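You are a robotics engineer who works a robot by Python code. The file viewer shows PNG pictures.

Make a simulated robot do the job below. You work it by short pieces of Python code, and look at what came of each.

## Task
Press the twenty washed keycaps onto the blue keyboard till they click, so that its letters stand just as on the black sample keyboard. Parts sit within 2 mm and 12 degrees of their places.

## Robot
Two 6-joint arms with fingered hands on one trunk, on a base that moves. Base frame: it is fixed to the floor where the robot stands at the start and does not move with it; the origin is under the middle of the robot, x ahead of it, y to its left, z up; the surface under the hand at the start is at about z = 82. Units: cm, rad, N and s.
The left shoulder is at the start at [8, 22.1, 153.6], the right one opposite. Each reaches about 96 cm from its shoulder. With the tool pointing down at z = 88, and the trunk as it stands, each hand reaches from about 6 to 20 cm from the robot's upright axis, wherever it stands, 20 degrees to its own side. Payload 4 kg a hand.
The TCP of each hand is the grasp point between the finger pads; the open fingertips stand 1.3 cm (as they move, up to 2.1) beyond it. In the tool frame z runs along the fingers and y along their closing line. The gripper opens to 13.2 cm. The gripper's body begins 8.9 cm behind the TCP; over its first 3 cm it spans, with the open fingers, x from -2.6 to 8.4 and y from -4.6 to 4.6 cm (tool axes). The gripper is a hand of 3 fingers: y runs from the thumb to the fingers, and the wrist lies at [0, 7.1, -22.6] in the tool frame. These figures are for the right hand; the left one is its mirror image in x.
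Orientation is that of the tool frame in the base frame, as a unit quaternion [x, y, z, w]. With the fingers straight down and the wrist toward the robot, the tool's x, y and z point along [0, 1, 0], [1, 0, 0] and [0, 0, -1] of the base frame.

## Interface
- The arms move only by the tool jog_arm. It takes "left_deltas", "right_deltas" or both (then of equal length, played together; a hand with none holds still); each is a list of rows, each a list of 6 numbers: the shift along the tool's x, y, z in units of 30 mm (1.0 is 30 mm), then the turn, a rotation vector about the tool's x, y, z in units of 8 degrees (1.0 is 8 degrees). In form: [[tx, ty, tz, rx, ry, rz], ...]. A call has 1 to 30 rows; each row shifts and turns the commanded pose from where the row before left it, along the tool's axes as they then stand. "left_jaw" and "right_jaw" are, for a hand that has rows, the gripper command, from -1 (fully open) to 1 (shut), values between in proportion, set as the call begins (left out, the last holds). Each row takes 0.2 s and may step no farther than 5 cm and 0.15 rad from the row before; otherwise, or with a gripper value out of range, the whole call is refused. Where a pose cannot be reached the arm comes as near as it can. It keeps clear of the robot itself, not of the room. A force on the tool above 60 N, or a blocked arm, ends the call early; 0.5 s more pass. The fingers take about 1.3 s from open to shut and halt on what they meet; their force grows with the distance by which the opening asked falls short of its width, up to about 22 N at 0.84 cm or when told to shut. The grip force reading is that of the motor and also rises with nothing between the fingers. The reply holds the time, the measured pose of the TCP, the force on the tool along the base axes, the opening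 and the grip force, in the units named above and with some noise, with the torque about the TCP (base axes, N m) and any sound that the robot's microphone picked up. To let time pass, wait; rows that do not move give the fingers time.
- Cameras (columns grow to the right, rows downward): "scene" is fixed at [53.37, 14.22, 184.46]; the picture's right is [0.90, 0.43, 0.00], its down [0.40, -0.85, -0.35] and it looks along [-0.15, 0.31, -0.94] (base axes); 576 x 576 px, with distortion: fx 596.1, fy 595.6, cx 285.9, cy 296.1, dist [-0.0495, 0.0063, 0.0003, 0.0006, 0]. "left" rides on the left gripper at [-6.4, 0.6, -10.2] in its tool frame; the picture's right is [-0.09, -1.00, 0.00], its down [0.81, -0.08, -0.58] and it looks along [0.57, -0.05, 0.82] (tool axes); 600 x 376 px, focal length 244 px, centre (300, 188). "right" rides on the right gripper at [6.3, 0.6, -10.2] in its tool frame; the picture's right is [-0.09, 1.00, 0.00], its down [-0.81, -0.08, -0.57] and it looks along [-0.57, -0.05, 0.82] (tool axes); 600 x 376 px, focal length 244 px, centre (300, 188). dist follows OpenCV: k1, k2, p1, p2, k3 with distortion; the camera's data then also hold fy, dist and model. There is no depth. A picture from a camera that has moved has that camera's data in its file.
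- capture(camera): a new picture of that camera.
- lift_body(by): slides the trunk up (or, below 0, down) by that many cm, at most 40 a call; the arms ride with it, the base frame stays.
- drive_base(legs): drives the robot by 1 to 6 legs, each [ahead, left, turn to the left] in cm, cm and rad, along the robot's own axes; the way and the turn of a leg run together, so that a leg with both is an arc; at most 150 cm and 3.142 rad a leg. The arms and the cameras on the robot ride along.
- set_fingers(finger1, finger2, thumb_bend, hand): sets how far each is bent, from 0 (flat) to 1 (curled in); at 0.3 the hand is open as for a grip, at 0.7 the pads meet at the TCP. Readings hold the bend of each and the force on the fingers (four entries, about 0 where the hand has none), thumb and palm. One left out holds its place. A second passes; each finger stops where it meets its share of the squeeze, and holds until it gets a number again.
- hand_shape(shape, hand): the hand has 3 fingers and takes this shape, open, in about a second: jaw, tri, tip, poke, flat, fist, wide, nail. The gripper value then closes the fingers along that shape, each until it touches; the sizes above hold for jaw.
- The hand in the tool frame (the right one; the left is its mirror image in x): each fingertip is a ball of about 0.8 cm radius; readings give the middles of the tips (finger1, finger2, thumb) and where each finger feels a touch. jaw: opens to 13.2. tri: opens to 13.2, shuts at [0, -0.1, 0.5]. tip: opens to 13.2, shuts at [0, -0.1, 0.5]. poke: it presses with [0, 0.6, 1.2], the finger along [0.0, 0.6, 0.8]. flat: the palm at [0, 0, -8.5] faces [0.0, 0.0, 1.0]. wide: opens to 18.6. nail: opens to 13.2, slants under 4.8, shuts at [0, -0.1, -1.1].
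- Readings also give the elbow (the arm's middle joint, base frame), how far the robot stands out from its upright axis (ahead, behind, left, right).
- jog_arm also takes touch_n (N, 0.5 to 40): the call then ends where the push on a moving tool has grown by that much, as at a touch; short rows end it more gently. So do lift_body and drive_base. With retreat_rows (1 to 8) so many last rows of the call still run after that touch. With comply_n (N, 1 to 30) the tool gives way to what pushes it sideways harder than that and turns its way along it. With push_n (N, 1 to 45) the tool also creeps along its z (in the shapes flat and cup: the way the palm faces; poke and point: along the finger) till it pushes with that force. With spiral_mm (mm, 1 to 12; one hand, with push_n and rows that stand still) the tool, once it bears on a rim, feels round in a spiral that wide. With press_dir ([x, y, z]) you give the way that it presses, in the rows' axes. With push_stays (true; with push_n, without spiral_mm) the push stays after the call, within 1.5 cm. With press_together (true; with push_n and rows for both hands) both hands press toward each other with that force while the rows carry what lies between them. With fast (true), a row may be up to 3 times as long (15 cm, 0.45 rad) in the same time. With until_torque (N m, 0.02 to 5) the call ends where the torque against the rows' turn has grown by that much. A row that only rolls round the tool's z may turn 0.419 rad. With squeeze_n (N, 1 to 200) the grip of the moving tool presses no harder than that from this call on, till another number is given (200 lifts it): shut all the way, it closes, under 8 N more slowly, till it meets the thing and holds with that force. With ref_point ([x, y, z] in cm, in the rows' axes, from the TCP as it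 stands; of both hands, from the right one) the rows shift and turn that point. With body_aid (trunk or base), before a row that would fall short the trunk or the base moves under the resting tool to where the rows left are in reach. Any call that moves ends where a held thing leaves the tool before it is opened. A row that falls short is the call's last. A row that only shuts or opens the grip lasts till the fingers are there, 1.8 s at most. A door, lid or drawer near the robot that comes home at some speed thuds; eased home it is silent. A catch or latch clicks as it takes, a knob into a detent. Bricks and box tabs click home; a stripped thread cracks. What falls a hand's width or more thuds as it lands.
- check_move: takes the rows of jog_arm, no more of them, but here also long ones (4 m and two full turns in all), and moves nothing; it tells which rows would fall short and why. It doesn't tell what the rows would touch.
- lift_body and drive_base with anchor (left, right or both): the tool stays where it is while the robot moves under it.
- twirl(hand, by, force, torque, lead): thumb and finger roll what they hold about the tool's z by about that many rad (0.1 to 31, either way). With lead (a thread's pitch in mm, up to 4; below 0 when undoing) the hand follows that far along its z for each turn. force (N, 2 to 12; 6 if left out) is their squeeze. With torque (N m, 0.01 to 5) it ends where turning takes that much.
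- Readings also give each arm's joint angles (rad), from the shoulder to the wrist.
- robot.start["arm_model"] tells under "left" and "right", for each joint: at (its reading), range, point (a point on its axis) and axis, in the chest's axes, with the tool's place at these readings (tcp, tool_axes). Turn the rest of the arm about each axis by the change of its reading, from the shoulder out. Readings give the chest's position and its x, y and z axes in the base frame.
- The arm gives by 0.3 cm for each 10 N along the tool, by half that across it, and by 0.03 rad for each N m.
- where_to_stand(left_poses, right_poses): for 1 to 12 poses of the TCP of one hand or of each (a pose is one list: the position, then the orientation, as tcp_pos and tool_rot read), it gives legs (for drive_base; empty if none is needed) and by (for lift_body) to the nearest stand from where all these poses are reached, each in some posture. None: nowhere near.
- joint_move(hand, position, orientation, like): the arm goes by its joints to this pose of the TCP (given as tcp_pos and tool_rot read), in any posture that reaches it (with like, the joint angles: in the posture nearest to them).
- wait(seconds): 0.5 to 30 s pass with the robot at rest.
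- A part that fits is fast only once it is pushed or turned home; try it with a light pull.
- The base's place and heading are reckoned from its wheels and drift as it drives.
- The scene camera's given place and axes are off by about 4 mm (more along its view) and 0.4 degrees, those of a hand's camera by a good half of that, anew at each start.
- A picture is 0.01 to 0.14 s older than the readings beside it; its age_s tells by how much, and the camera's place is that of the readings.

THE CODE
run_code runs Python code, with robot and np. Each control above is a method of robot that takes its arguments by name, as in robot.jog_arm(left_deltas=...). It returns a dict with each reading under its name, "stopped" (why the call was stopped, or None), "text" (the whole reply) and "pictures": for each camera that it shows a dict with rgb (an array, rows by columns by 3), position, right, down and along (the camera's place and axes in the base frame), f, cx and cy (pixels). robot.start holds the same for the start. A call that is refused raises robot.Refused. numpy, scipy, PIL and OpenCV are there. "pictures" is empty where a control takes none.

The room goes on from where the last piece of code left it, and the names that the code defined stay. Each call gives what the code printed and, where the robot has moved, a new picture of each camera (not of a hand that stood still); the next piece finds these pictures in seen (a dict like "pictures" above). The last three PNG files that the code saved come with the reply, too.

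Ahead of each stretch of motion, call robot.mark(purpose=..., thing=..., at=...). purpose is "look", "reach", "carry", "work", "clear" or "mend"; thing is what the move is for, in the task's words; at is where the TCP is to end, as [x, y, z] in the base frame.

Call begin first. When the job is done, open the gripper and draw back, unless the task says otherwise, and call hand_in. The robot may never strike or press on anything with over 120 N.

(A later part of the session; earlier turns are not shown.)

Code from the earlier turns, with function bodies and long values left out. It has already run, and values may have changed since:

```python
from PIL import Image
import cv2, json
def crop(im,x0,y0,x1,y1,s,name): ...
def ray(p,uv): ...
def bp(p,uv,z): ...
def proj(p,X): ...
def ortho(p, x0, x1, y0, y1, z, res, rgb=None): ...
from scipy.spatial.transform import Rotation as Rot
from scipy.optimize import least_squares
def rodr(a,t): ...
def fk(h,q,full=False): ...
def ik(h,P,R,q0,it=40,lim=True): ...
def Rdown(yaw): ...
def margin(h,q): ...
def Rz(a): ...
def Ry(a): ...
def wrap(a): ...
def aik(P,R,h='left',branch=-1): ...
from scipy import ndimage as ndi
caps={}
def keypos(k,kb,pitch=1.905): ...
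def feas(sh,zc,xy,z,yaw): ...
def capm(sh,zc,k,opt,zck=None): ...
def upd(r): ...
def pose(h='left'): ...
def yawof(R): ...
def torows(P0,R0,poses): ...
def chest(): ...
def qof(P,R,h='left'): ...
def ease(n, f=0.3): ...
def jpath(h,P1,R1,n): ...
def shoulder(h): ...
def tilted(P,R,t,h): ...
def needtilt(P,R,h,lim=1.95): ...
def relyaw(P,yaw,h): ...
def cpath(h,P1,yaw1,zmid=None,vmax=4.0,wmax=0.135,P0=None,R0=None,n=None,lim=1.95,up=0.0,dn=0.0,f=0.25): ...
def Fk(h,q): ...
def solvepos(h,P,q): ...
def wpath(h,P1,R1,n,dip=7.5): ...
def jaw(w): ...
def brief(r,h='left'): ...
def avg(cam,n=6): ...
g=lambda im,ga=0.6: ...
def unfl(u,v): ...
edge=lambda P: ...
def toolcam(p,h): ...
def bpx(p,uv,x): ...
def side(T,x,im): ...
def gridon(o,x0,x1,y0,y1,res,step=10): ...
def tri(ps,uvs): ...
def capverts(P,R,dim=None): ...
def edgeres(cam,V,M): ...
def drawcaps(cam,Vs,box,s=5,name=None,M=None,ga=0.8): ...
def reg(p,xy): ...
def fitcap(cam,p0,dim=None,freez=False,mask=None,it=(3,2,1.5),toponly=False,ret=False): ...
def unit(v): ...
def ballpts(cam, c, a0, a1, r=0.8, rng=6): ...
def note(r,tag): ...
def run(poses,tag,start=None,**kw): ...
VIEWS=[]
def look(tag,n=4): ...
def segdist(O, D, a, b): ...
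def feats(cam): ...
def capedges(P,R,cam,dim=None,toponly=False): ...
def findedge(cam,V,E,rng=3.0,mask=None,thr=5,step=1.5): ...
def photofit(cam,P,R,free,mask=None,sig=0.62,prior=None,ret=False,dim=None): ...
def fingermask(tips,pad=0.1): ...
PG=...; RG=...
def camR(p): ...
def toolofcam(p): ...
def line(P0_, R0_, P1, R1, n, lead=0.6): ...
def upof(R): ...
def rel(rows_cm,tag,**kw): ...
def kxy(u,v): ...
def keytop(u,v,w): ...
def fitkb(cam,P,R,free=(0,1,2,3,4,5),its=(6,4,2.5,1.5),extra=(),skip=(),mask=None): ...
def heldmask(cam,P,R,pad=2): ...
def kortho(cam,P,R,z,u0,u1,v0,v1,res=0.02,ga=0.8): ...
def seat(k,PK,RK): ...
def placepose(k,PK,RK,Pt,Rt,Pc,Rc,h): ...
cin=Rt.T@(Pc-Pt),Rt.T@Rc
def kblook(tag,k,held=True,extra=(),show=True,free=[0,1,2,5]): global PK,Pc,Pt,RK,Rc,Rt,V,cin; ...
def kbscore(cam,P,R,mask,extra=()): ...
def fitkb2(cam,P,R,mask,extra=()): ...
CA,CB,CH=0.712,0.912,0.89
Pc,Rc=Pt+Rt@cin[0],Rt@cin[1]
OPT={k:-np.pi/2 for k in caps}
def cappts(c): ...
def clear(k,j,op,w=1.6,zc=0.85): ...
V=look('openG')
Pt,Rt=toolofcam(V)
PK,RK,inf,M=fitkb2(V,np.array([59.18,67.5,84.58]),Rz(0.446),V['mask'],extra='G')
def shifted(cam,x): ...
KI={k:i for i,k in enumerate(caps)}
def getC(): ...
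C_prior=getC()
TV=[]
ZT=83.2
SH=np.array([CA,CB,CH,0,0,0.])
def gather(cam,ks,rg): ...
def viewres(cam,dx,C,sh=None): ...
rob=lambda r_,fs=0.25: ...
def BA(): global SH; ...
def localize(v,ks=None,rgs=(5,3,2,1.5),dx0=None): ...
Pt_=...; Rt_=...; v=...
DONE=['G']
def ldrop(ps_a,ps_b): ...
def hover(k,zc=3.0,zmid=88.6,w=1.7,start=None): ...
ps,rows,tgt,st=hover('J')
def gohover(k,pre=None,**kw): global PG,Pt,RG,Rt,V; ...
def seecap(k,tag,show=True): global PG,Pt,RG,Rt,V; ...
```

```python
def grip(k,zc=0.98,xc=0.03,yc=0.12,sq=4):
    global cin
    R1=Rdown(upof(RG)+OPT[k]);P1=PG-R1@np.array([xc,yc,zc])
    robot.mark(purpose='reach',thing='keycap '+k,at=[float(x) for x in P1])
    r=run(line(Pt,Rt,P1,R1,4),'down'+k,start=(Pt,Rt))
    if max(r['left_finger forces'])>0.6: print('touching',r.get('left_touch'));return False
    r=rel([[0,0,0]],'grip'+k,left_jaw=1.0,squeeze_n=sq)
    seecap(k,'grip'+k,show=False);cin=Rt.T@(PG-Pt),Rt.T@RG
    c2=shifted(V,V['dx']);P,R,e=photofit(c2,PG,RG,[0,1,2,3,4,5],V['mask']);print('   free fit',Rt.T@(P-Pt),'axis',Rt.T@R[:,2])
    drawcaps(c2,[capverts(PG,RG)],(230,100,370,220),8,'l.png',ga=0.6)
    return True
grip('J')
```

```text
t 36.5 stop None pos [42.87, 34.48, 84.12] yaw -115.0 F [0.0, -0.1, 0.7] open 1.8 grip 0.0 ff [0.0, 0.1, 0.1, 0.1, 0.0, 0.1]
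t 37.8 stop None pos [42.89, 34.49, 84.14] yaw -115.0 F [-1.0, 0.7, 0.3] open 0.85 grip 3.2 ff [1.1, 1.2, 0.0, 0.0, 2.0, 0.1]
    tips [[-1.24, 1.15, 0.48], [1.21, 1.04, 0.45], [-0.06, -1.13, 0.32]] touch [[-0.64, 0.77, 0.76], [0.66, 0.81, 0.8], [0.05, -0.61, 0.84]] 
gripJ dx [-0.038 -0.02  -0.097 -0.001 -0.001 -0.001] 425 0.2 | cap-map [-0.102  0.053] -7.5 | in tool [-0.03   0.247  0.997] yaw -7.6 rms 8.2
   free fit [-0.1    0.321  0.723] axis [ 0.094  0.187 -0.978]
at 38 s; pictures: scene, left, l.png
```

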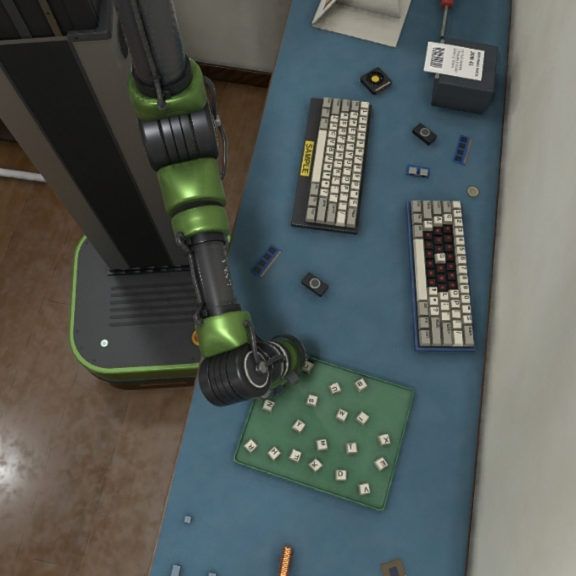

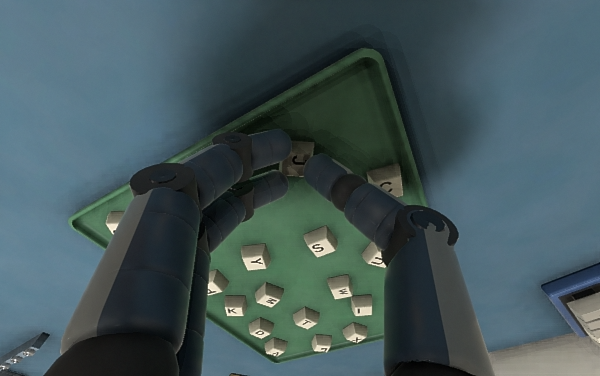

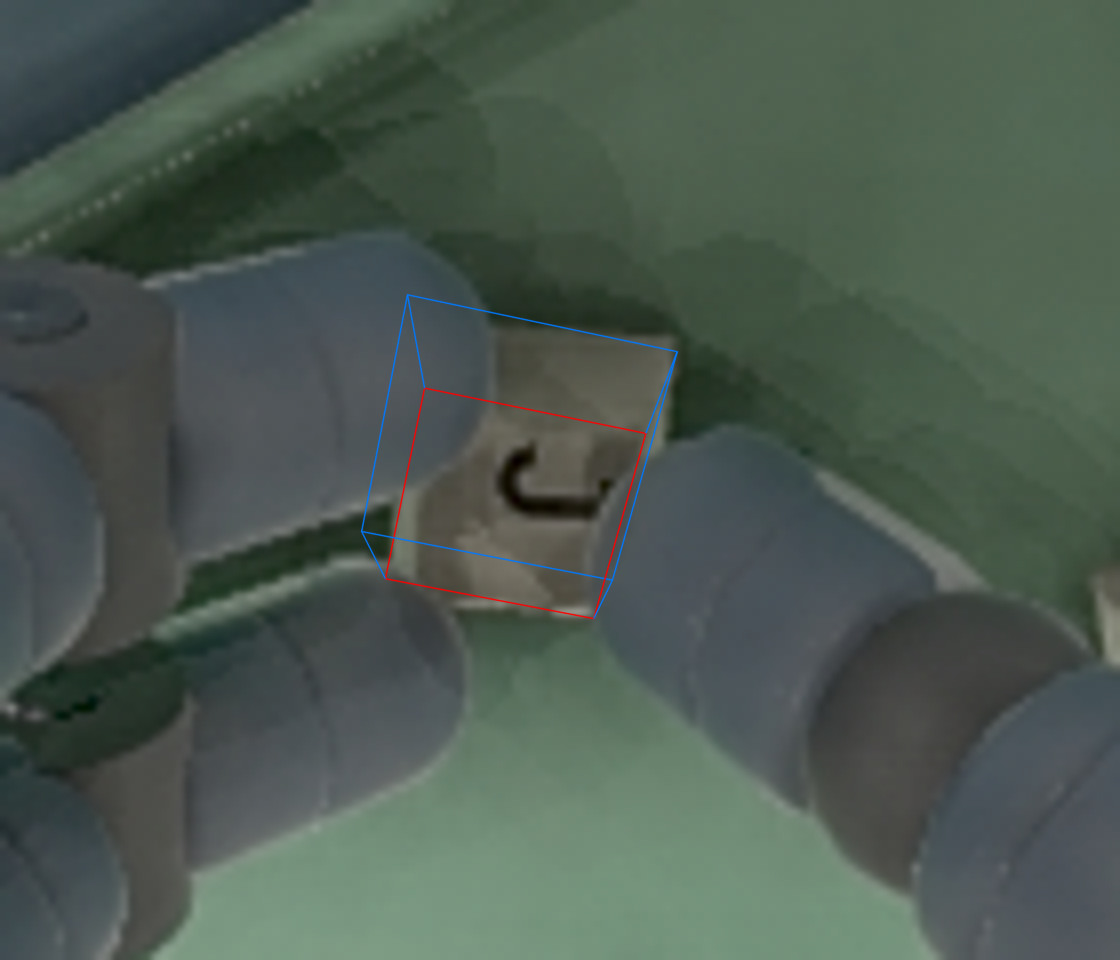

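```python
def colmask(v,pad=1):
    f=v['f32'];geo=fingermask(v['tips'],0.3)
    b=(f[...,2]>f[...,0]*1.02)&geo&~((f[...,1]>f[...,2]*1.18))
    return (ndi.binary_dilation(ndi.binary_opening(b,iterations=1),iterations=pad)&geo)|fingermask(v['tips'],-0.12)
def ink(v):
    if 'ink' not in v:
        f=v['f32'][...,:2].mean(2);cl=cv2.morphologyEx(f,cv2.MORPH_CLOSE,cv2.getStructuringElement(cv2.MORPH_ELLIPSE,(7,7)))
        v['ink']=np.clip(1-f/np.maximum(cl,15)-0.08,0,1)
    return v['ink']
_g=np.arange(-0.6,0.61,0.03);TG=np.stack([*np.meshgrid(_g,_g,indexing='ij'),np.zeros((len(_g),)*2)],-1).reshape(-1,3)
samp=lambda im,uv:ndi.map_coordinates(im,uv.T[::-1],order=1,mode='nearest')
TPL={}
def maketpl(k,cam,P,R):
    uv=proj(cam,P+TG@R.T);t=samp(ink(cam),uv);bad=samp(colmask(cam,2).astype(float),uv)>0.1
    t2=t.reshape(len(_g),-1);near=ndi.binary_dilation(t2>0.45*t2[~bad.reshape(t2.shape)].max(),iterations=5).ravel()&~bad
    TPL[k]=(TG[near],t[near]/t[near].max(),t2)
def handfit(k,cam,P,R,free=(0,1,5),search=True,usedges=True):
    cm=colmask(cam,1);cmf=ndi.binary_dilation(cm,iterations=1).astype(float);X,t,_=TPL[k];I=ndi.gaussian_filter(ink(cam),0.4);free=list(free)
    def ncc(P_,R_):
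        uv=proj(cam,P_+X@R_.T);ok=samp(cmf,uv)<0.1;s=samp(I,uv)[ok]
        return np.corrcoef(s,t[ok])[0,1]*min(1,ok.mean()/0.6) if ok.sum()>30 else -1
    if search:
        d=max(((x,y,a) for x in np.arange(-0.3,0.31,0.05) for y in np.arange(-0.3,0.31,0.05) for a in(-0.08,0,0.08)),key=lambda d:ncc(P+[d[0],d[1],0],Rz(d[2])@R))
        P,R=P+[d[0],d[1],0],Rz(d[2])@R
    for rg in(2.5,1.5):
        uv=proj(cam,P+X@R.T);ok=samp(cmf,uv)<0.1
        E=capedges(P,R,cam);Vv=capverts(P,R);uvv=proj(cam,Vv);hull=set(cv2.convexHull(uvv.astype(np.float32),returnPoints=False)[:,0])
        E=[(i,j,'b') for i,j in [(i,(i+1)%4) for i in range(4)]+[(4+i,4+(i+1)%4) for i in range(4)]+[(i,4+i) for i in range(4)] if i in hull and j in hull and cv2.pointPolygonTest(cv2.convexHull(uvv.astype(np.float32)),tuple(map(float,(uvv[i]+uvv[j])/2)),True)<0.05]
        M=findedge(cam,Vv,E,rg,ndi.binary_dilation(cm,iterations=1),thr=10,step=0.8) if usedges else []
        def mk(x):
            d=np.zeros(6);d[free]=x;return P+d[:3],Rot.from_rotvec(d[3:]).as_matrix()@R
        def f(x):
            P_,R_=mk(x);s=samp(I,proj(cam,P_+X[ok]@R_.T));A=np.c_[s,np.ones(len(s))];co=np.linalg.lstsq(A,t[ok],rcond=None)[0]
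            return np.r_[(A@co-t[ok])*0.9,rob(edgeres(cam,capverts(P_,R_),M),0.4) if M else [],x*0.3]
        s=least_squares(f,np.zeros(len(free)),jac=lambda x:np.array([(f(x+4e-3*e)-f(x-4e-3*e))/8e-3 for e in np.eye(len(x))]).T,max_nfev=20);P,R=mk(s.x)
    return P,R,dict(ncc=round(float(ncc(P,R)),2),ne=len(M),e=round(float(np.median(np.abs(edgeres(cam,capverts(P,R),M)))),2) if M else None),M
vh=VIEWS[-2];c2=shifted(vh,vh['dx']);c=caps['J']
P,R,e=photofit(c2,np.array([c['x'],c['y'],ZT]),Rz(c['up']),[0,1,5],vh['mask']);maketpl('J',c2,P,R)
c2=shifted(V,V['dx'])
PG,RG,inf,M=handfit('J',c2,P,R);print(inf,Rt.T@(PG-Pt),np.degrees(wrap(upof(RG)+OPT['J']-yawof(Rt))));cin=Rt.T@(PG-Pt),Rt.T@RG
P2,R2_,inf,_=handfit('J',c2,P,R,usedges=False);print(inf,Rt.T@(P2-Pt),np.degrees(wrap(upof(R2_)+OPT['J']-yawof(Rt))))
P2,R2_,inf,_=handfit('J',c2,PG,RG,free=(0,1,3,4,5));print(inf,Rt.T@(P2-Pt),Rt.T@R2_[:,2],np.degrees(wrap(upof(R2_)+OPT['J']-yawof(Rt))))
a=drawcaps(c2,[capverts(PG,RG)],(255,120,345,200),9,None,M,ga=0.6)
b=np.array(Image.fromarray((colmask(V)[120:200,255:345]*255).astype(np.uint8)).resize((810,720)).convert('RGB'))
Image.fromarray(np.hstack([a,b])).save('l.png')
```

```text
{'ncc': 0.95, 'ne': 51, 'e': 0.22} [0.039 0.14  0.998] 1.5361618765077083
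{'ncc': 0.95, 'ne': 0, 'e': None} [0.05  0.129 0.998] 4.234875821136937
{'ncc': 0.95, 'ne': 53, 'e': 0.24} [0.042 0.141 0.998] [ 0.024  0.    -1.   ] 1.6374190916469429
at 38 s; pictures: l.png
```

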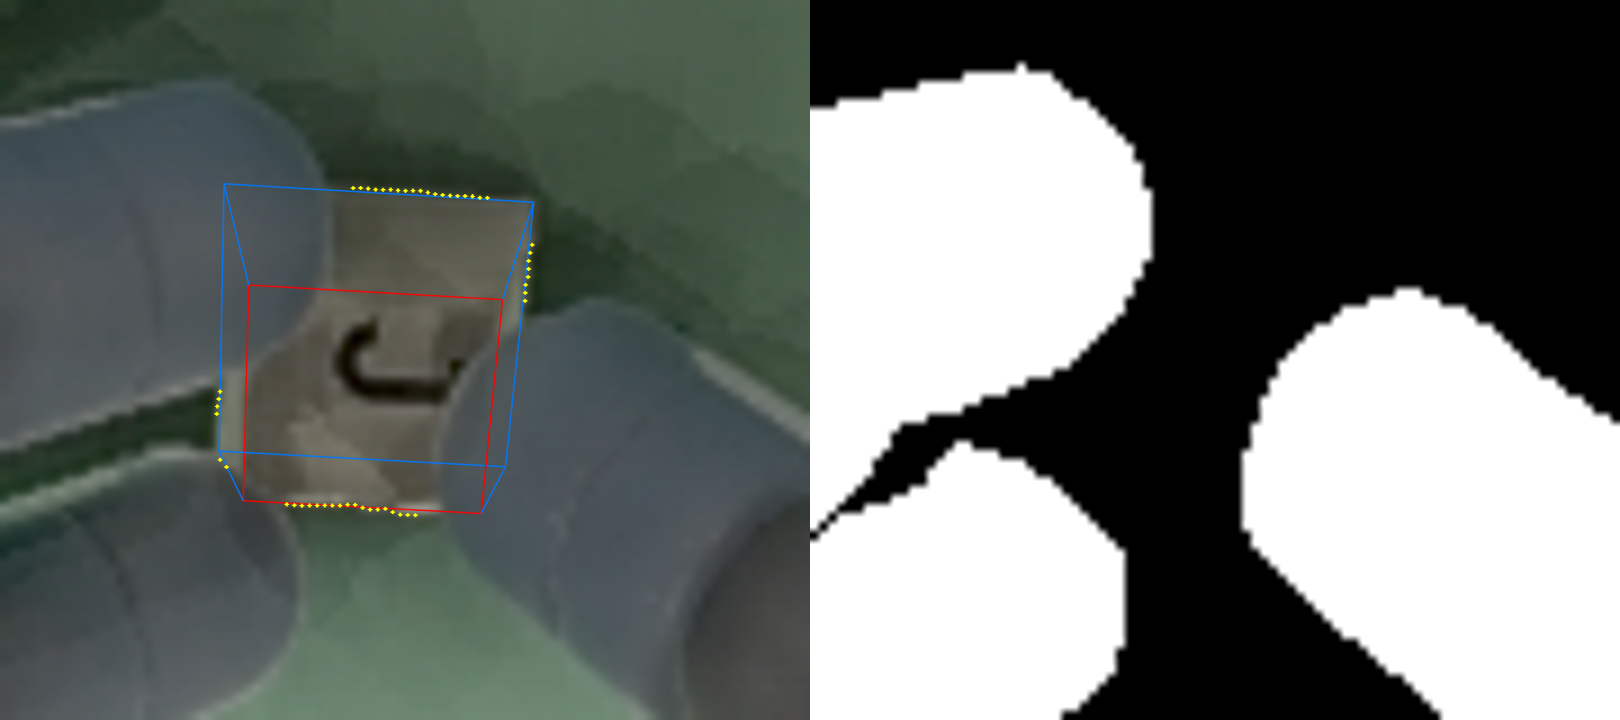

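```python
def inhand(k,tag,show=True,**kw):
    global V,cin
    V=look(tag);V['mask']=fingermask(V['tips'],0.15);Pt_,Rt_=toolofcam(V)
    P,R,inf,M=handfit(k,V,Pt_+Rt_@cin[0],Rt_@cin[1],**kw);c=Rt_.T@(P-Pt_),Rt_.T@R
    print('in hand',c[0],'moved',c[0]-cin[0],'yaw %.1f'%np.degrees(wrap(upof(R)+OPT[k]-yawof(Rt_))),inf)
    if show: drawcaps(V,[capverts(P,R)],(240,110,360,210),8,'l.png',M,ga=0.6)
    return c,inf
robot.mark(purpose='carry',thing='keycap J',at=[62.3,63.9,87.0])
r=rel([[0,0,-0.4],[0,0,-0.6]],'liftJ')
inhand('J','liftJ');
```

```text
t 38.9 stop stopped in row 2 (left hand): the held thing left the tool; the commanded pose is now the measured one pos [42.87, 34.65, 84.93] yaw -115.0 F [-0.3, 0.1, -0.3] open 0.0 grip 4.1 ff [0.0, 0.1, 0.0, 0.1, 0.0, 0.0]
    tips [[-1.21, 0.7, 0.55], [1.15, 0.72, 0.49], [0.05, -0.7, 0.44]] touch None ['stopped in row 2 (left hand): the held thing left the tool; the commanded pose is now the measured one']
in hand [-0.047  0.506  0.997] moved [-0.086  0.366 -0.001] yaw 9.7 {'ncc': 0.11, 'ne': 1, 'e': 0.48}
at 39 s; pictures: scene, left, l.png
```

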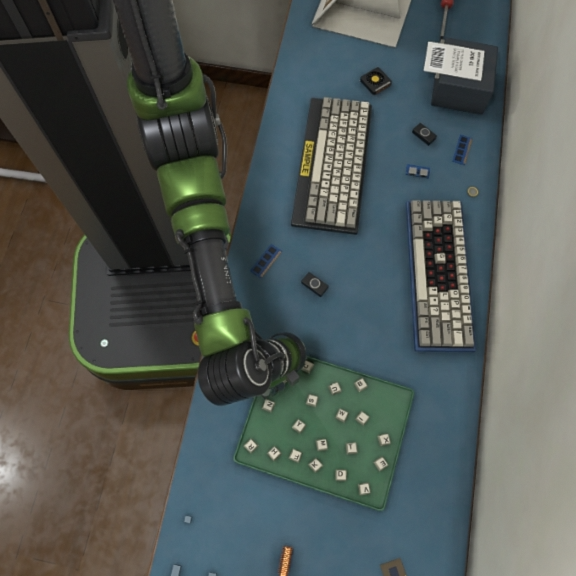

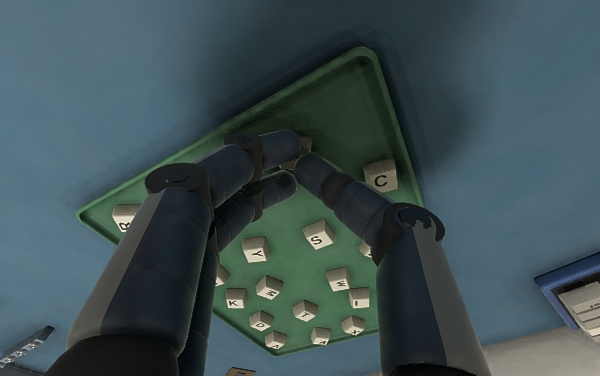

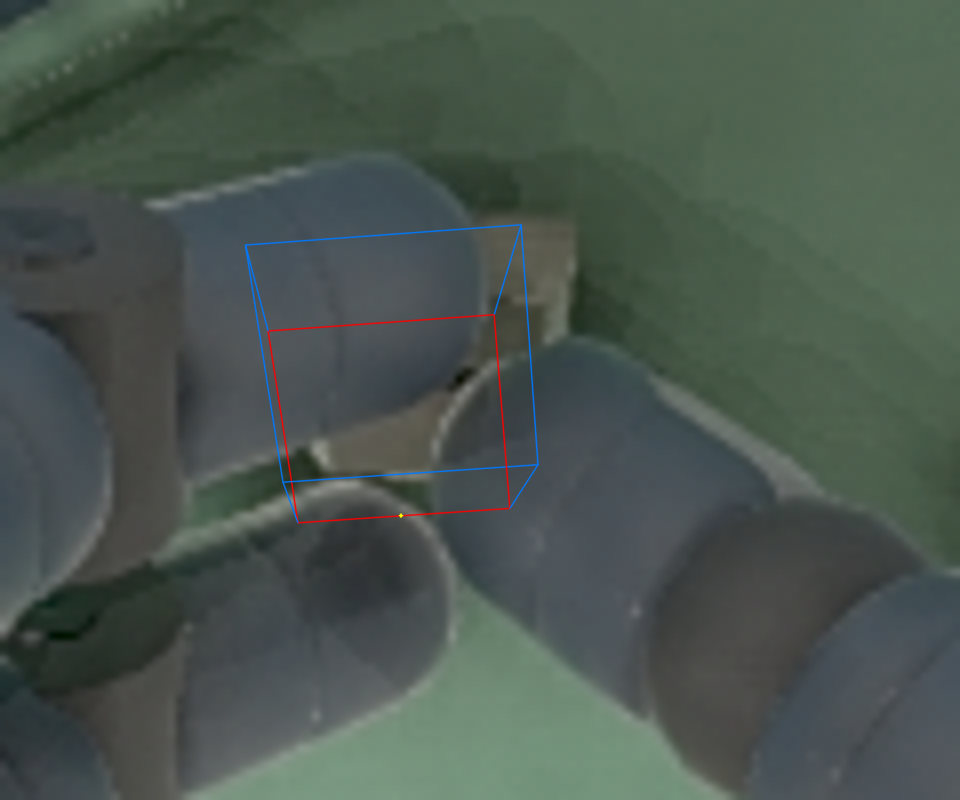

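```python
robot.mark(purpose='mend',thing='keycap J',at=[42.8,34.5,84.0])
r=rel([[0,0,0]],'reopenJ',left_jaw=jaw(1.8))
seecap('J','hoverJ2')
c2=shifted(V,V['dx']);P,R,inf,M=handfit('J',c2,PG,RG);print(inf,Rt.T@(P-Pt),np.degrees(wrap(upof(R)+OPT['J']-yawof(Rt))))
```

```text
t 39.9 stop None pos [42.88, 34.64, 84.93] yaw -115.0 F [0.6, -0.3, -0.6] open 1.69 grip 0.1 ff [0.1, 0.1, 0.0, 0.0, 0.0, 0.0]
    tips [[-1.26, 1.8, 0.53], [1.22, 1.72, 0.48], [0.03, -1.79, 0.4]] touch None 
hoverJ2 dx [ 0.045  0.03  -0.08  -0.001 -0.001  0.   ] 487 0.2 | cap-map [-0.038  0.024] -2.7 | in tool [0.045 0.328 1.705] yaw -2.7 rms 9.2
{'ncc': 0.97, 'ne': 89, 'e': 0.18} [0.052 0.218 1.705] 0.5679371680264907
at 40 s; pictures: scene, left, l.png
```

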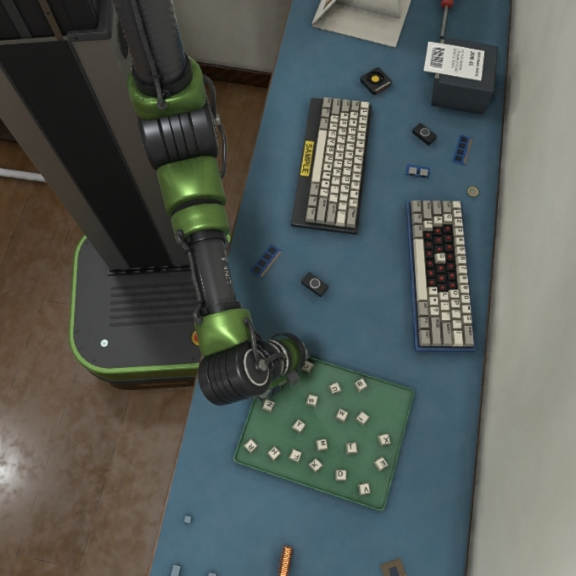

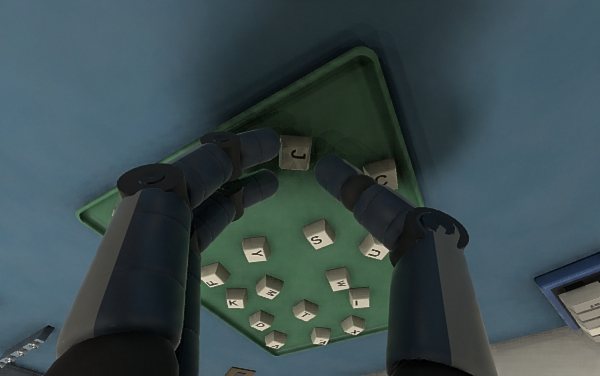

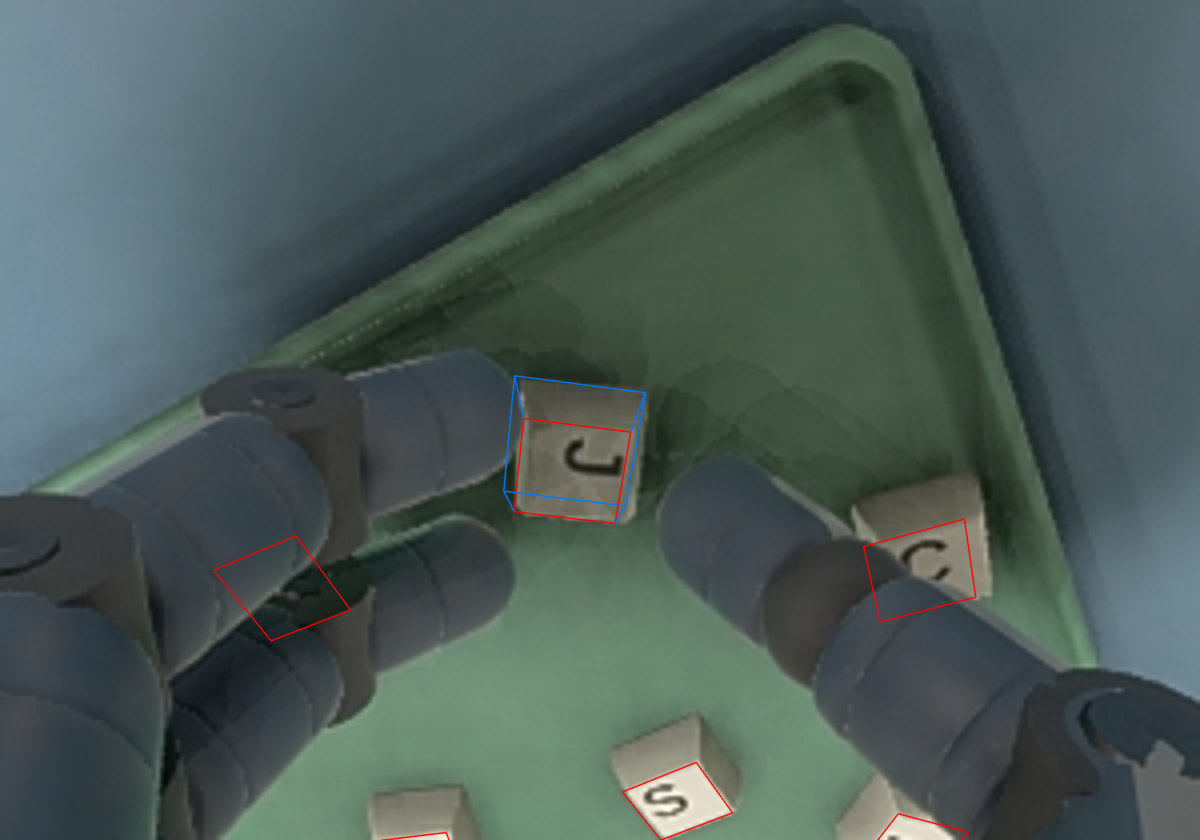

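```python
def siledges(cam,P,R):
    Vv=capverts(P,R);uvv=proj(cam,Vv).astype(np.float32);h=list(cv2.convexHull(uvv,returnPoints=False)[:,0])
    return [(a,b,'b') for a,b in zip(h,h[1:]+h[:1])]
def silfit(cam,P,R,free=(0,1,5),rgs=(3.5,2.5,1.5),mask=None):
    cm=ndi.binary_dilation(colmask(cam,1),iterations=1) if mask is None else mask;free=list(free)
    for rg in rgs:
        M=findedge(cam,capverts(P,R),siledges(cam,P,R),rg,cm,thr=8,step=0.8)
        def mk(x):
            d=np.zeros(6);d[free]=x;return P+d[:3],Rot.from_rotvec(d[3:]).as_matrix()@R
        s=least_squares(lambda x:np.r_[rob(edgeres(cam,capverts(*mk(x[:-1])),M)+x[-1],0.4),x[:-1]*0.3,x[-1]*4],np.zeros(len(free)+1));P,R=mk(s.x[:-1])
    return P,R,dict(ne=len(M),e=round(float(np.median(np.abs(s.fun))),2),b=round(float(s.x[-1]),2)),M
def seecap(k,tag,show=True,tpl=False):
    global V,Pt,Rt,PG,RG
    V=look(tag);V['mask']=fingermask(V['tips'],0.15)
    c2,n,e=localize(V);Pt,Rt=toolofcam(c2);c=caps[k];V['tool']=(Pt,Rt)
    if tpl: PG,RG,inf,M=handfit(k,c2,PG,RG)
    else:
        PG,RG,inf,M=silfit(c2,np.array([c['x'],c['y'],ZT]),Rz(c['up']));maketpl(k,c2,PG,RG)
    print(tag,'dx',V['dx'],n,e,'| cap-map',PG[:2]-[c['x'],c['y']],'%.1f'%np.degrees(wrap(upof(RG)-c['up'])),'| in tool',Rt.T@(PG-Pt),'yaw %.1f'%np.degrees(wrap(upof(RG)+OPT[k]-yawof(Rt))),inf)
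    if show: drawcaps(c2,[capverts(PG,RG)],(230,100,370,220),5,tag[:4]+'.png',M,ga=0.6)
    return True
def grip(k,zc=0.83,xc=0.03,yc=0.13,sq=5):
    global cin
    R1=Rdown(upof(RG)+OPT[k]);P1=PG-R1@np.array([xc,yc,zc])
    robot.mark(purpose='reach',thing='keycap '+k,at=[float(x) for x in P1])
    r=run(line(Pt,Rt,P1,R1,4),'down'+k,start=(Pt,Rt))
    if max(r['left_finger forces'])>0.6: print('touching',r.get('left_touch'));return False
    r=rel([[0,0,0]],'grip'+k,left_jaw=1.0,squeeze_n=sq)
    seecap(k,'grip'+k,tpl=True);cin=Rt.T@(PG-Pt),Rt.T@RG
    return r['left_opening']>0.72 and cin[0][2]<0.89
PK0,RK0=np.array([59.18,67.5,84.58]),Rz(0.4458)
def carry(k,h=1.6,zmid=88.9):
    global PK,RK
    PK,RK=PK0,RK0
    yaw=upof(RK)+OPT[k]-wrap(upof(Rt@cin[1])+OPT[k]-yawof(Rt))
    tgt=seat(k,PK,RK)+[0,0,h]-Rdown(yaw)@cin[0]
    ps,tm=cpath('left',tgt,yaw,zmid=zmid,up=1,P0=Pt,R0=Rt,vmax=4.6,wmax=0.125)
    rows=torows(Pt,Rt,ps);a=np.array(rows)
    print('rows',len(rows),'tilt %.2f'%tm,'max step %.2f %.3f'%(np.linalg.norm(a[:,:3],axis=1).max()*3,np.linalg.norm(a[:,3:],axis=1).max()*0.1396),'min margin %.2f'%min(margin('left',qof(p,R)) for p,R in ps))
    robot.mark(purpose='carry',thing='keycap '+k,at=[float(x) for x in tgt-[0,0,h-0.3]])
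    return follow(ps,'carry'+k,(Pt,Rt))
def follow(ps,tag,st,**kw):
    rows=torows(*st,ps)
    ck=robot.check_move(left_deltas=rows[:30])['text']
    if 'every row is in reach' not in ck: print(ck);return False
    r=run(ps[:30],tag,start=st,**kw)
    if len(ps)>30 and not r['stopped']: r=run(ps[30:],tag,start=ps[29])
    return not r['stopped']
def kblook(tag,k,held=True,show=True,zfree=False):
    global V,Pt,Rt,PK,RK,Pc,Rc,cin
    V=look(tag);V['mask']=fingermask(V['tips'],0.15);Pt,Rt=toolofcam(V);V['mask2']=V['mask']
    if held: Pc,Rc=Pt+Rt@cin[0],Rt@cin[1];V['mask2']=V['mask']|heldmask(V,Pc,Rc,3)
    PK,RK,inf,M=fitkb2(V,PK0,RK0,V['mask2'],extra=DONE);V['kb']=(PK,RK)
    print(tag,'kb',PK,round(upof(RK),4),RK[:,2],inf,'| tool to seat',RK.T@(Pt-seat(k,PK,RK)),'axis',RK.T@Rt[:,2])
    M=None
    if held:
        Pc,Rc,inf,M=handfit(k,V,Pc,Rc);V['cap']=(Pc,Rc);c=Rt.T@(Pc-Pt),Rt.T@Rc
        print('   cap in tool',c[0],'moved',c[0]-cin[0],'| to seat',RK.T@(Pc-seat(k,PK,RK)),'yaw %.1f'%np.degrees(wrap(upof(Rc)-upof(RK))),inf)
    if show: drawcaps(V,([capverts(Pc,Rc)] if held else [])+[capverts(seat(k,PK,RK),RK)[:4]],(230,100,370,220),6,'l.png',M,ga=0.7)
PG,RG=P,R
if grip('J') and carry('J'): kblook('overJ','J')
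```

```text
t 41.1 stop None pos [42.85, 34.38, 84.13] yaw -114.5 F [-0.4, -0.6, -0.5] open 1.7 grip 0.0 ff [0.0, 0.1, 0.0, 0.1, 0.0, 0.1]
t 41.9 stop None pos [42.83, 34.4, 84.13] yaw -114.5 F [0.3, 0.2, 0.7] open 0.85 grip 5.2 ff [1.7, 1.6, 0.0, 0.0, 3.4, 0.1]
    tips [[-1.21, 1.18, 0.51], [1.16, 1.17, 0.52], [-0.02, -1.34, 0.38]] touch [[-0.67, 0.68, 0.8], [0.72, 0.72, 0.78], [-0.03, -0.66, 0.71]] 
gripJ dx [-0.19   0.013 -0.071 -0.001 -0.    -0.001] 432 0.19 | cap-map [0.009 0.129] -1.0 | in tool [0.094 0.089 0.916] yaw -1.6 {'ncc': 0.97, 'ne': 54, 'e': 0.38}
at 42 s; pictures: scene, left, grip.png
```

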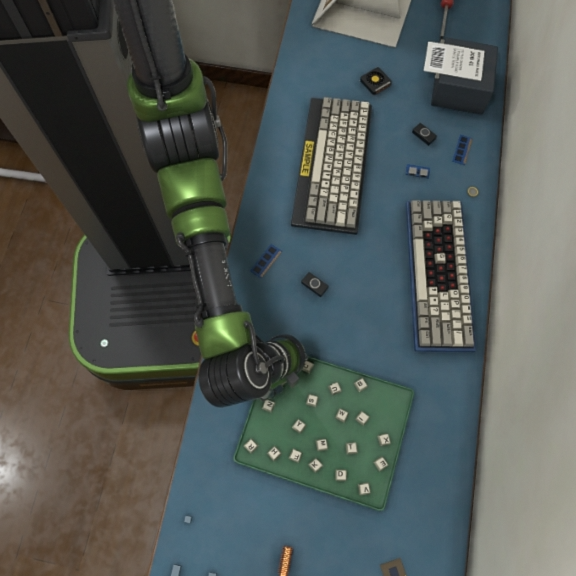

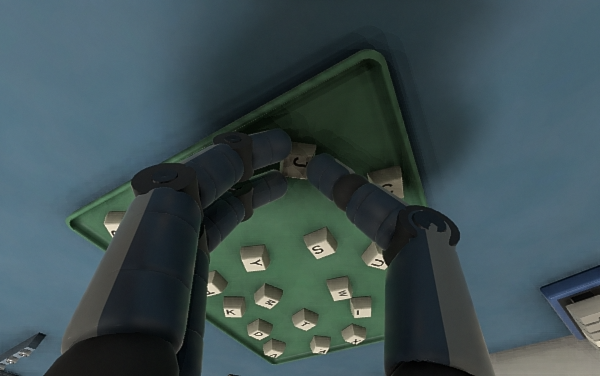

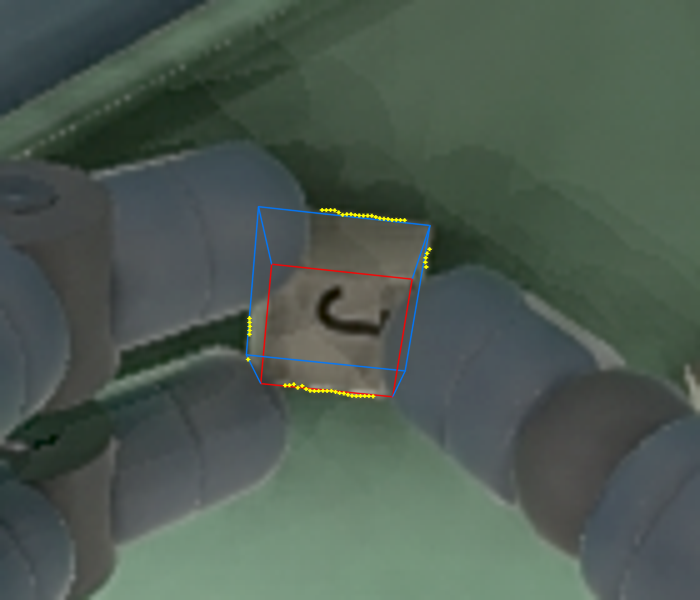

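```python
robot.mark(purpose='carry',thing='keycap J',at=[60.8,63.9,86.0])
r=rel([[0,0,-0.3],[0,0,-0.5],[0,0,-0.3]],'liftJ')
c,inf=inhand('J','liftJ')
```

```text
t 43.1 stop None pos [42.84, 34.46, 85.03] yaw -114.5 F [0.4, 0.2, -0.5] open 0.83 grip 5.3 ff [2.2, 1.6, 0.0, 0.0, 3.7, 0.0]
    tips [[-1.21, 1.18, 0.51], [1.16, 1.17, 0.52], [-0.01, -1.19, 0.37]] touch [[-0.76, 0.76, 0.85], [0.73, 0.78, 0.85], [0.06, -0.57, 0.73]] 
in hand [0.083 0.164 0.916] moved [-0.011  0.076 -0.   ] yaw -3.8 {'ncc': 0.97, 'ne': 40, 'e': 0.53}
at 43 s; pictures: scene, left, l.png
```

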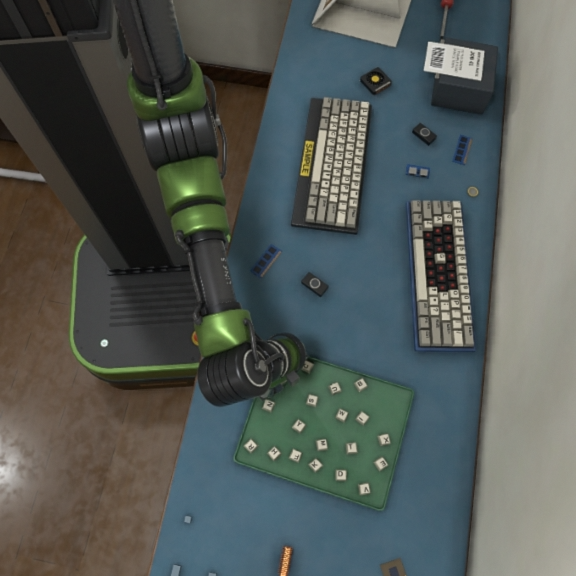

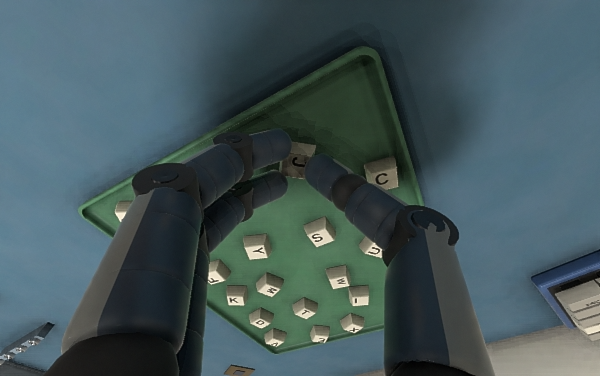

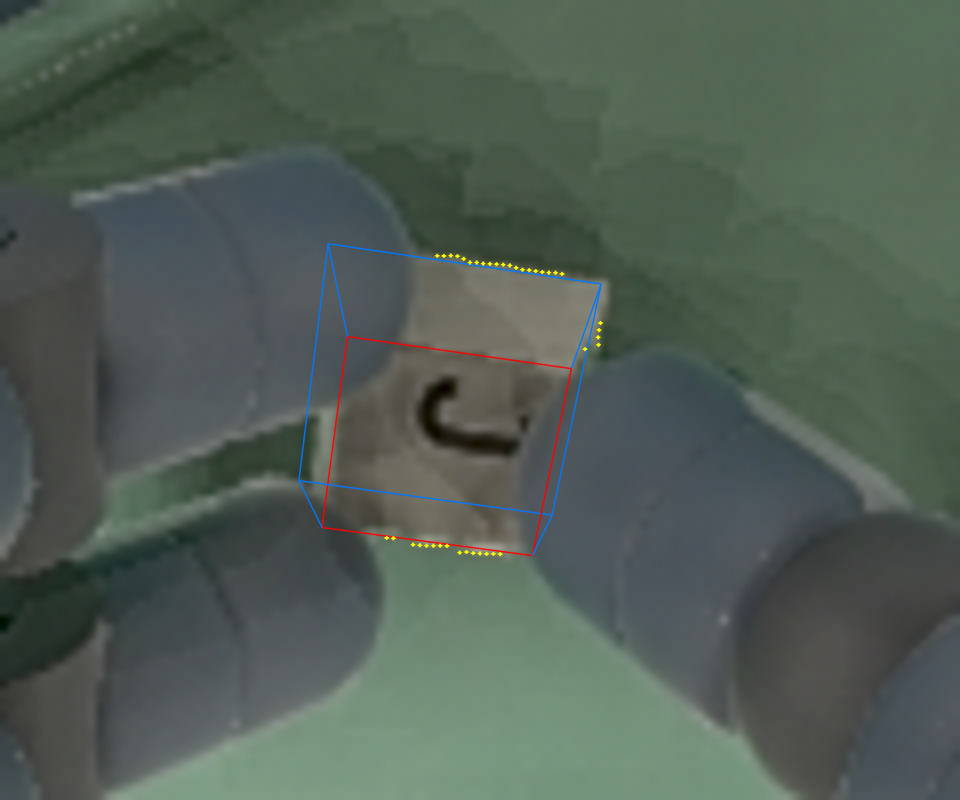

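```python
Pt,Rt=toolofcam(V)
P,R,inf,M=handfit('J',V,Pt+Rt@c[0],Rt@c[1],free=(0,1,3,4,5));print(Rt.T@(P-Pt),Rt.T@R[:,2],np.degrees(wrap(upof(R)+OPT['J']-yawof(Rt))),inf)
cin=Rt.T@(P-Pt),Rt.T@R
if carry('J'):
    kblook('overJ','J')
    P,R,inf,M=handfit('J',V,Pc,Rc,free=(0,1,3,4,5));print(Rt.T@(P-Pt),Rt.T@R[:,2],np.degrees(wrap(upof(R)+OPT['J']-yawof(Rt))),inf)
    P,R,inf,M=handfit('J',V,P,R,free=(0,1,2,3,4,5));print(Rt.T@(P-Pt),Rt.T@R[:,2],np.degrees(wrap(upof(R)+OPT['J']-yawof(Rt))),inf)
```

```text
[0.082 0.158 0.916] [ 0.03   0.067 -0.997] -2.167558867429045 {'ncc': 0.97, 'ne': 47, 'e': 0.28}
rows 14 tilt 0.00 max step 3.32 0.063 min margin 0.22
t 47.2 stop None pos [61.2, 64.31, 86.98] yaw -152.3 F [0.6, 0.8, 0.5] open 0.8 grip 5.2 ff [2.1, 2.0, 0.0, 0.0, 3.8, 0.0]
overJ kb [58.986 67.688 84.604] 0.4475 [-0.002 -0.003  1.   ] {'n': 625, 'med': 0.129, 'bias': -0.14} | tool to seat [ 0.394 -0.071  2.477] axis [-0.004  0.    -1.   ]
   cap in tool [0.076 0.139 0.916] moved [-0.006 -0.019 -0.   ] | to seat [ 0.254 -0.152  1.562] yaw -0.7 {'ncc': 0.97, 'ne': 49, 'e': 0.36}
[0.077 0.137 0.916] [ 0.031  0.021 -0.999] -3.4552503495286953 {'ncc': 0.97, 'ne': 48, 'e': 0.26}
[-0.048  0.133  0.678] [ 0.009  0.014 -1.   ] -2.017468187374074 {'ncc': 0.98, 'ne': 47, 'e': 0.13}
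at 47 s; pictures: scene, left, l.png
```

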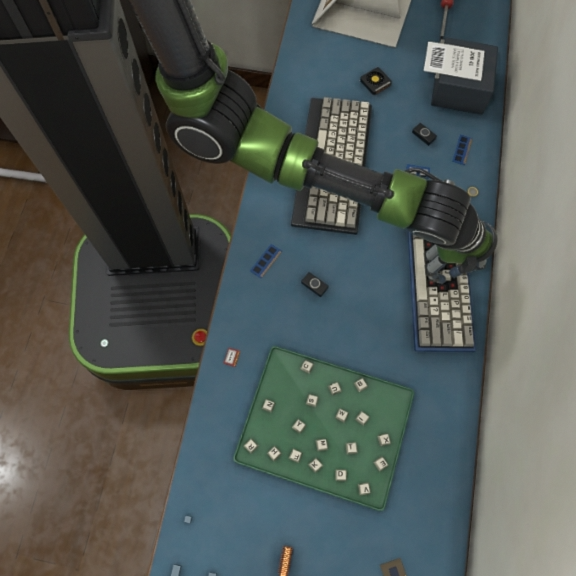

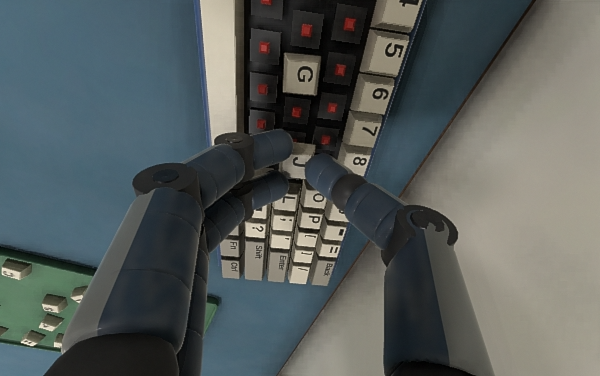

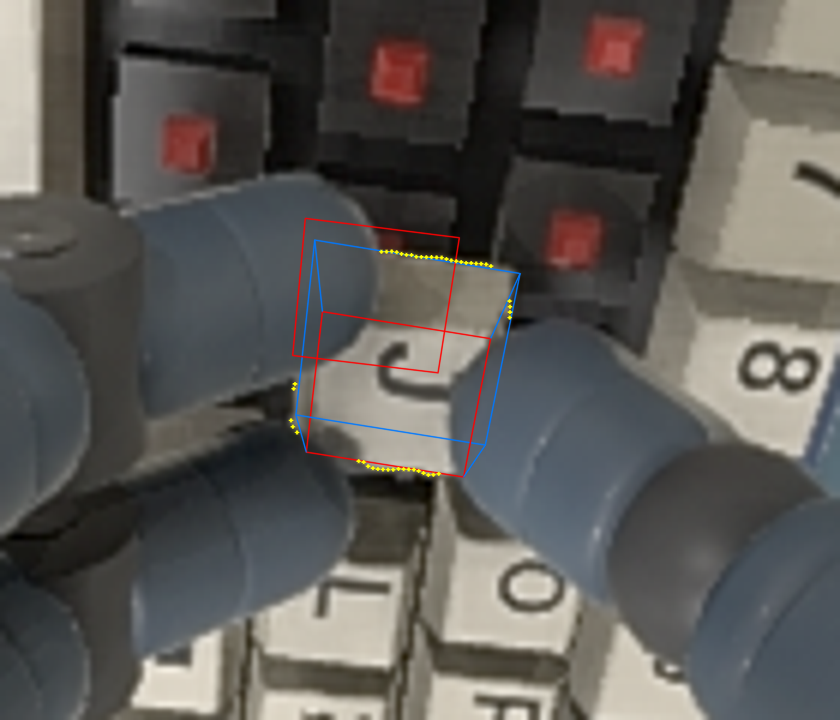

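```python
def setz(z):
    # slide the held cap's estimate along its line of sight to the given depth in the hand
    global Pc,cin
    d=Pc-V['position'];c=Rt.T@(Pc-Pt);dt=Rt.T@d;Pc=Pc+d*(z-c[2])/dt[2];cin=Rt.T@(Pc-Pt),Rt.T@Rc
def lower(k,h,n=4,tag='low',**kw):
    P1,R1=placepose(k,PK,RK,Pt,Rt,Pc-Rc[:,2]*0.8+RK[:,2]*0.8,Rc,h)
    w=RK.T@(R1[:,2]);return run(line(Pt,Rt,P1,R1,n),tag+k,start=(Pt,Rt),**kw)
Pc,Rc=P,Rz(upof(R)-0.005);setz(0.85);print(cin[0])
r=lower('J',0.52);kblook('lowJ','J')
```

```text
[0.051 0.127 0.85 ]
t 48.4 stop None pos [60.72, 64.29, 85.84] yaw -152.3 F [0.1, 0.2, 0.0] open 0.8 grip 5.4 ff [2.0, 2.0, 0.1, 0.0, 3.8, 0.1]
lowJ kb [59.043 67.689 84.697] 0.4462 [-0.    -0.001  1.   ] {'n': 671, 'med': 0.123, 'bias': -0.18} | tool to seat [0.078 0.007 1.372] axis [-0.004  0.001 -1.   ]
   cap in tool [0.047 0.123 0.85 ] moved [-0.004 -0.004 -0.   ] | to seat [-0.047 -0.044  0.522] yaw 0.6 {'ncc': 0.97, 'ne': 48, 'e': 0.19}
at 48 s; pictures: scene, left, l.png
```

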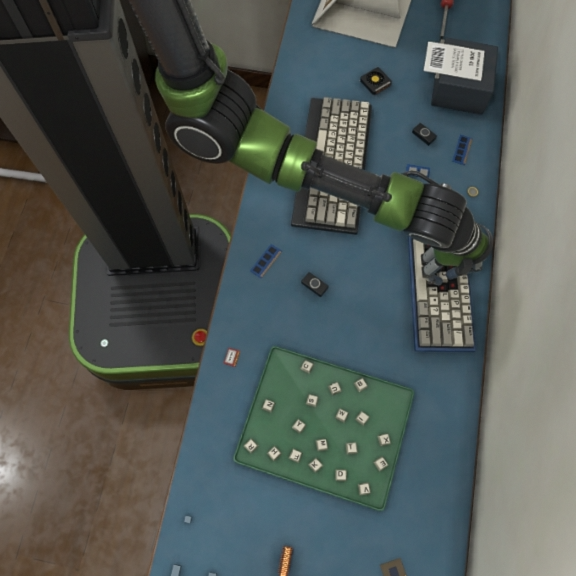

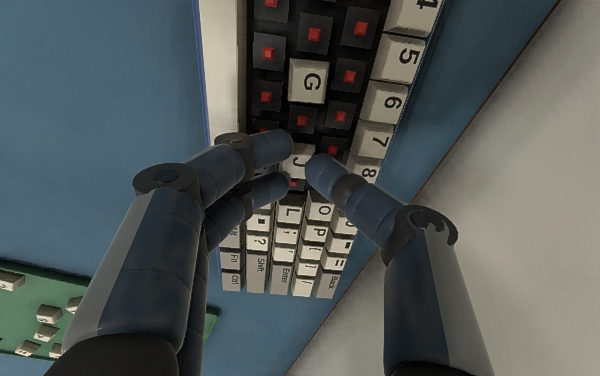

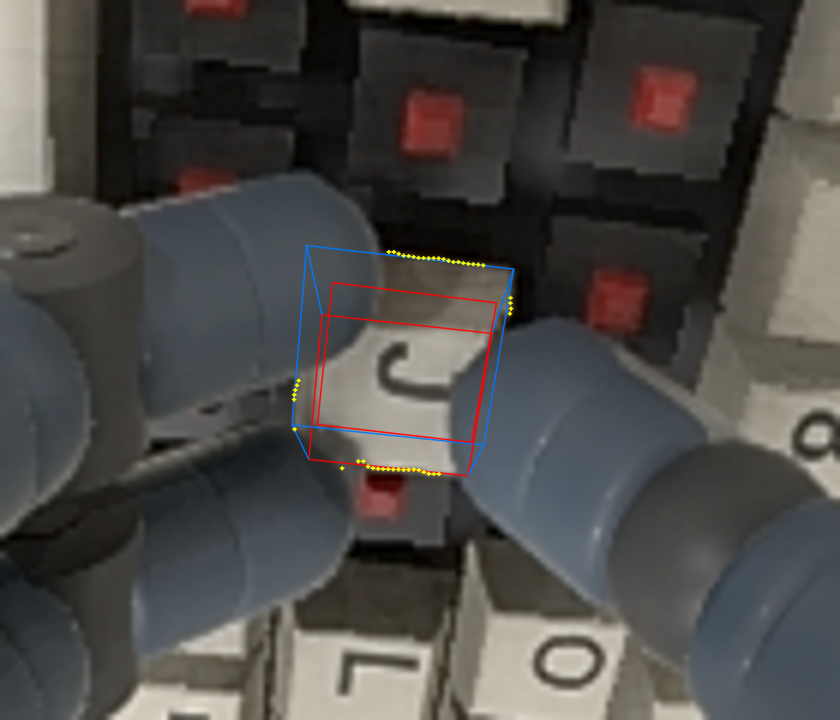

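```python
def corr(k):
    d=seat(k,PK,RK)-Pc;d-=RK[:,2]*(d@RK[:,2]);return Rt.T@d,float((Pc-seat(k,PK,RK))@RK[:,2])
d,h=corr('J')
robot.mark(purpose='work',thing='keycap J',at=[60.75,64.3,85.35])
r=rel([[d[0],d[1],0.1],[0,0,0.1],[0,0,0.1],[0,0,0.08],[0,0,0],[0,0,0],[0,0,0]],'perchJ')
kblook('perchJ','J',show=False)
r=rel([[0,0,0.12]]*4+[[0,0,0]]*2,'pressJ',squeeze_n=10,left_jaw=1.0)
kblook('pressJ','J')
```

```text
t 49.8 stop None pos [60.88, 64.4, 85.52] yaw -152.3 F [0.0, -0.3, 1.1] open 0.79 grip 4.8 ff [2.3, 1.9, 0.1, 0.0, 4.0, 0.0]
    tips [[-1.14, 1.11, 0.54], [1.16, 1.09, 0.49], [0.06, -1.13, 0.39]] touch [[-0.72, 0.65, 0.81], [0.77, 0.78, 0.82], [0.05, -0.59, 0.64]] 
perchJ kb [59.167 67.614 84.704] 0.4464 [-0.002 -0.002  1.   ] {'n': 681, 'med': 0.144, 'bias': -0.17} | tool to seat [0.139 0.044 1.005] axis [-0.004  0.001 -1.   ]
   cap in tool [0.045 0.129 0.85 ] moved [-0.006  0.002  0.   ] | to seat [ 0.008 -0.005  0.155] yaw 0.4 {'ncc': 0.97, 'ne': 50, 'e': 0.2}
t 51.1 stop None pos [60.9, 64.3, 85.45] yaw -152.3 F [-1.3, 0.8, 8.4] open 0.75 grip 10.1 ff [6.5, 5.7, 0.1, 0.1, 10.7, 0.1]
    tips [[-1.14, 1.11, 0.54], [1.23, 1.22, 0.46], [0.03, -1.1, 0.32]] touch [[-0.75, 0.86, 0.94], [0.72, 0.89, 0.93], [0.04, -0.44, 0.69]] 
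pressJ kb [59.072 67.656 84.613] 0.4461 [-0.001 -0.001  1.   ] {'n': 691, 'med': 0.148, 'bias': -0.18} | tool to seat [0.17  0.033 0.871] axis [-0.001  0.001 -1.   ]
   cap in tool [0.087 0.253 0.85 ] moved [ 0.037  0.126 -0.   ] | to seat [-0.08  -0.063  0.021] yaw -1.7 {'ncc': 0.97, 'ne': 40, 'e': 0.32}
at 51 s; pictures: scene, left, l.png
```

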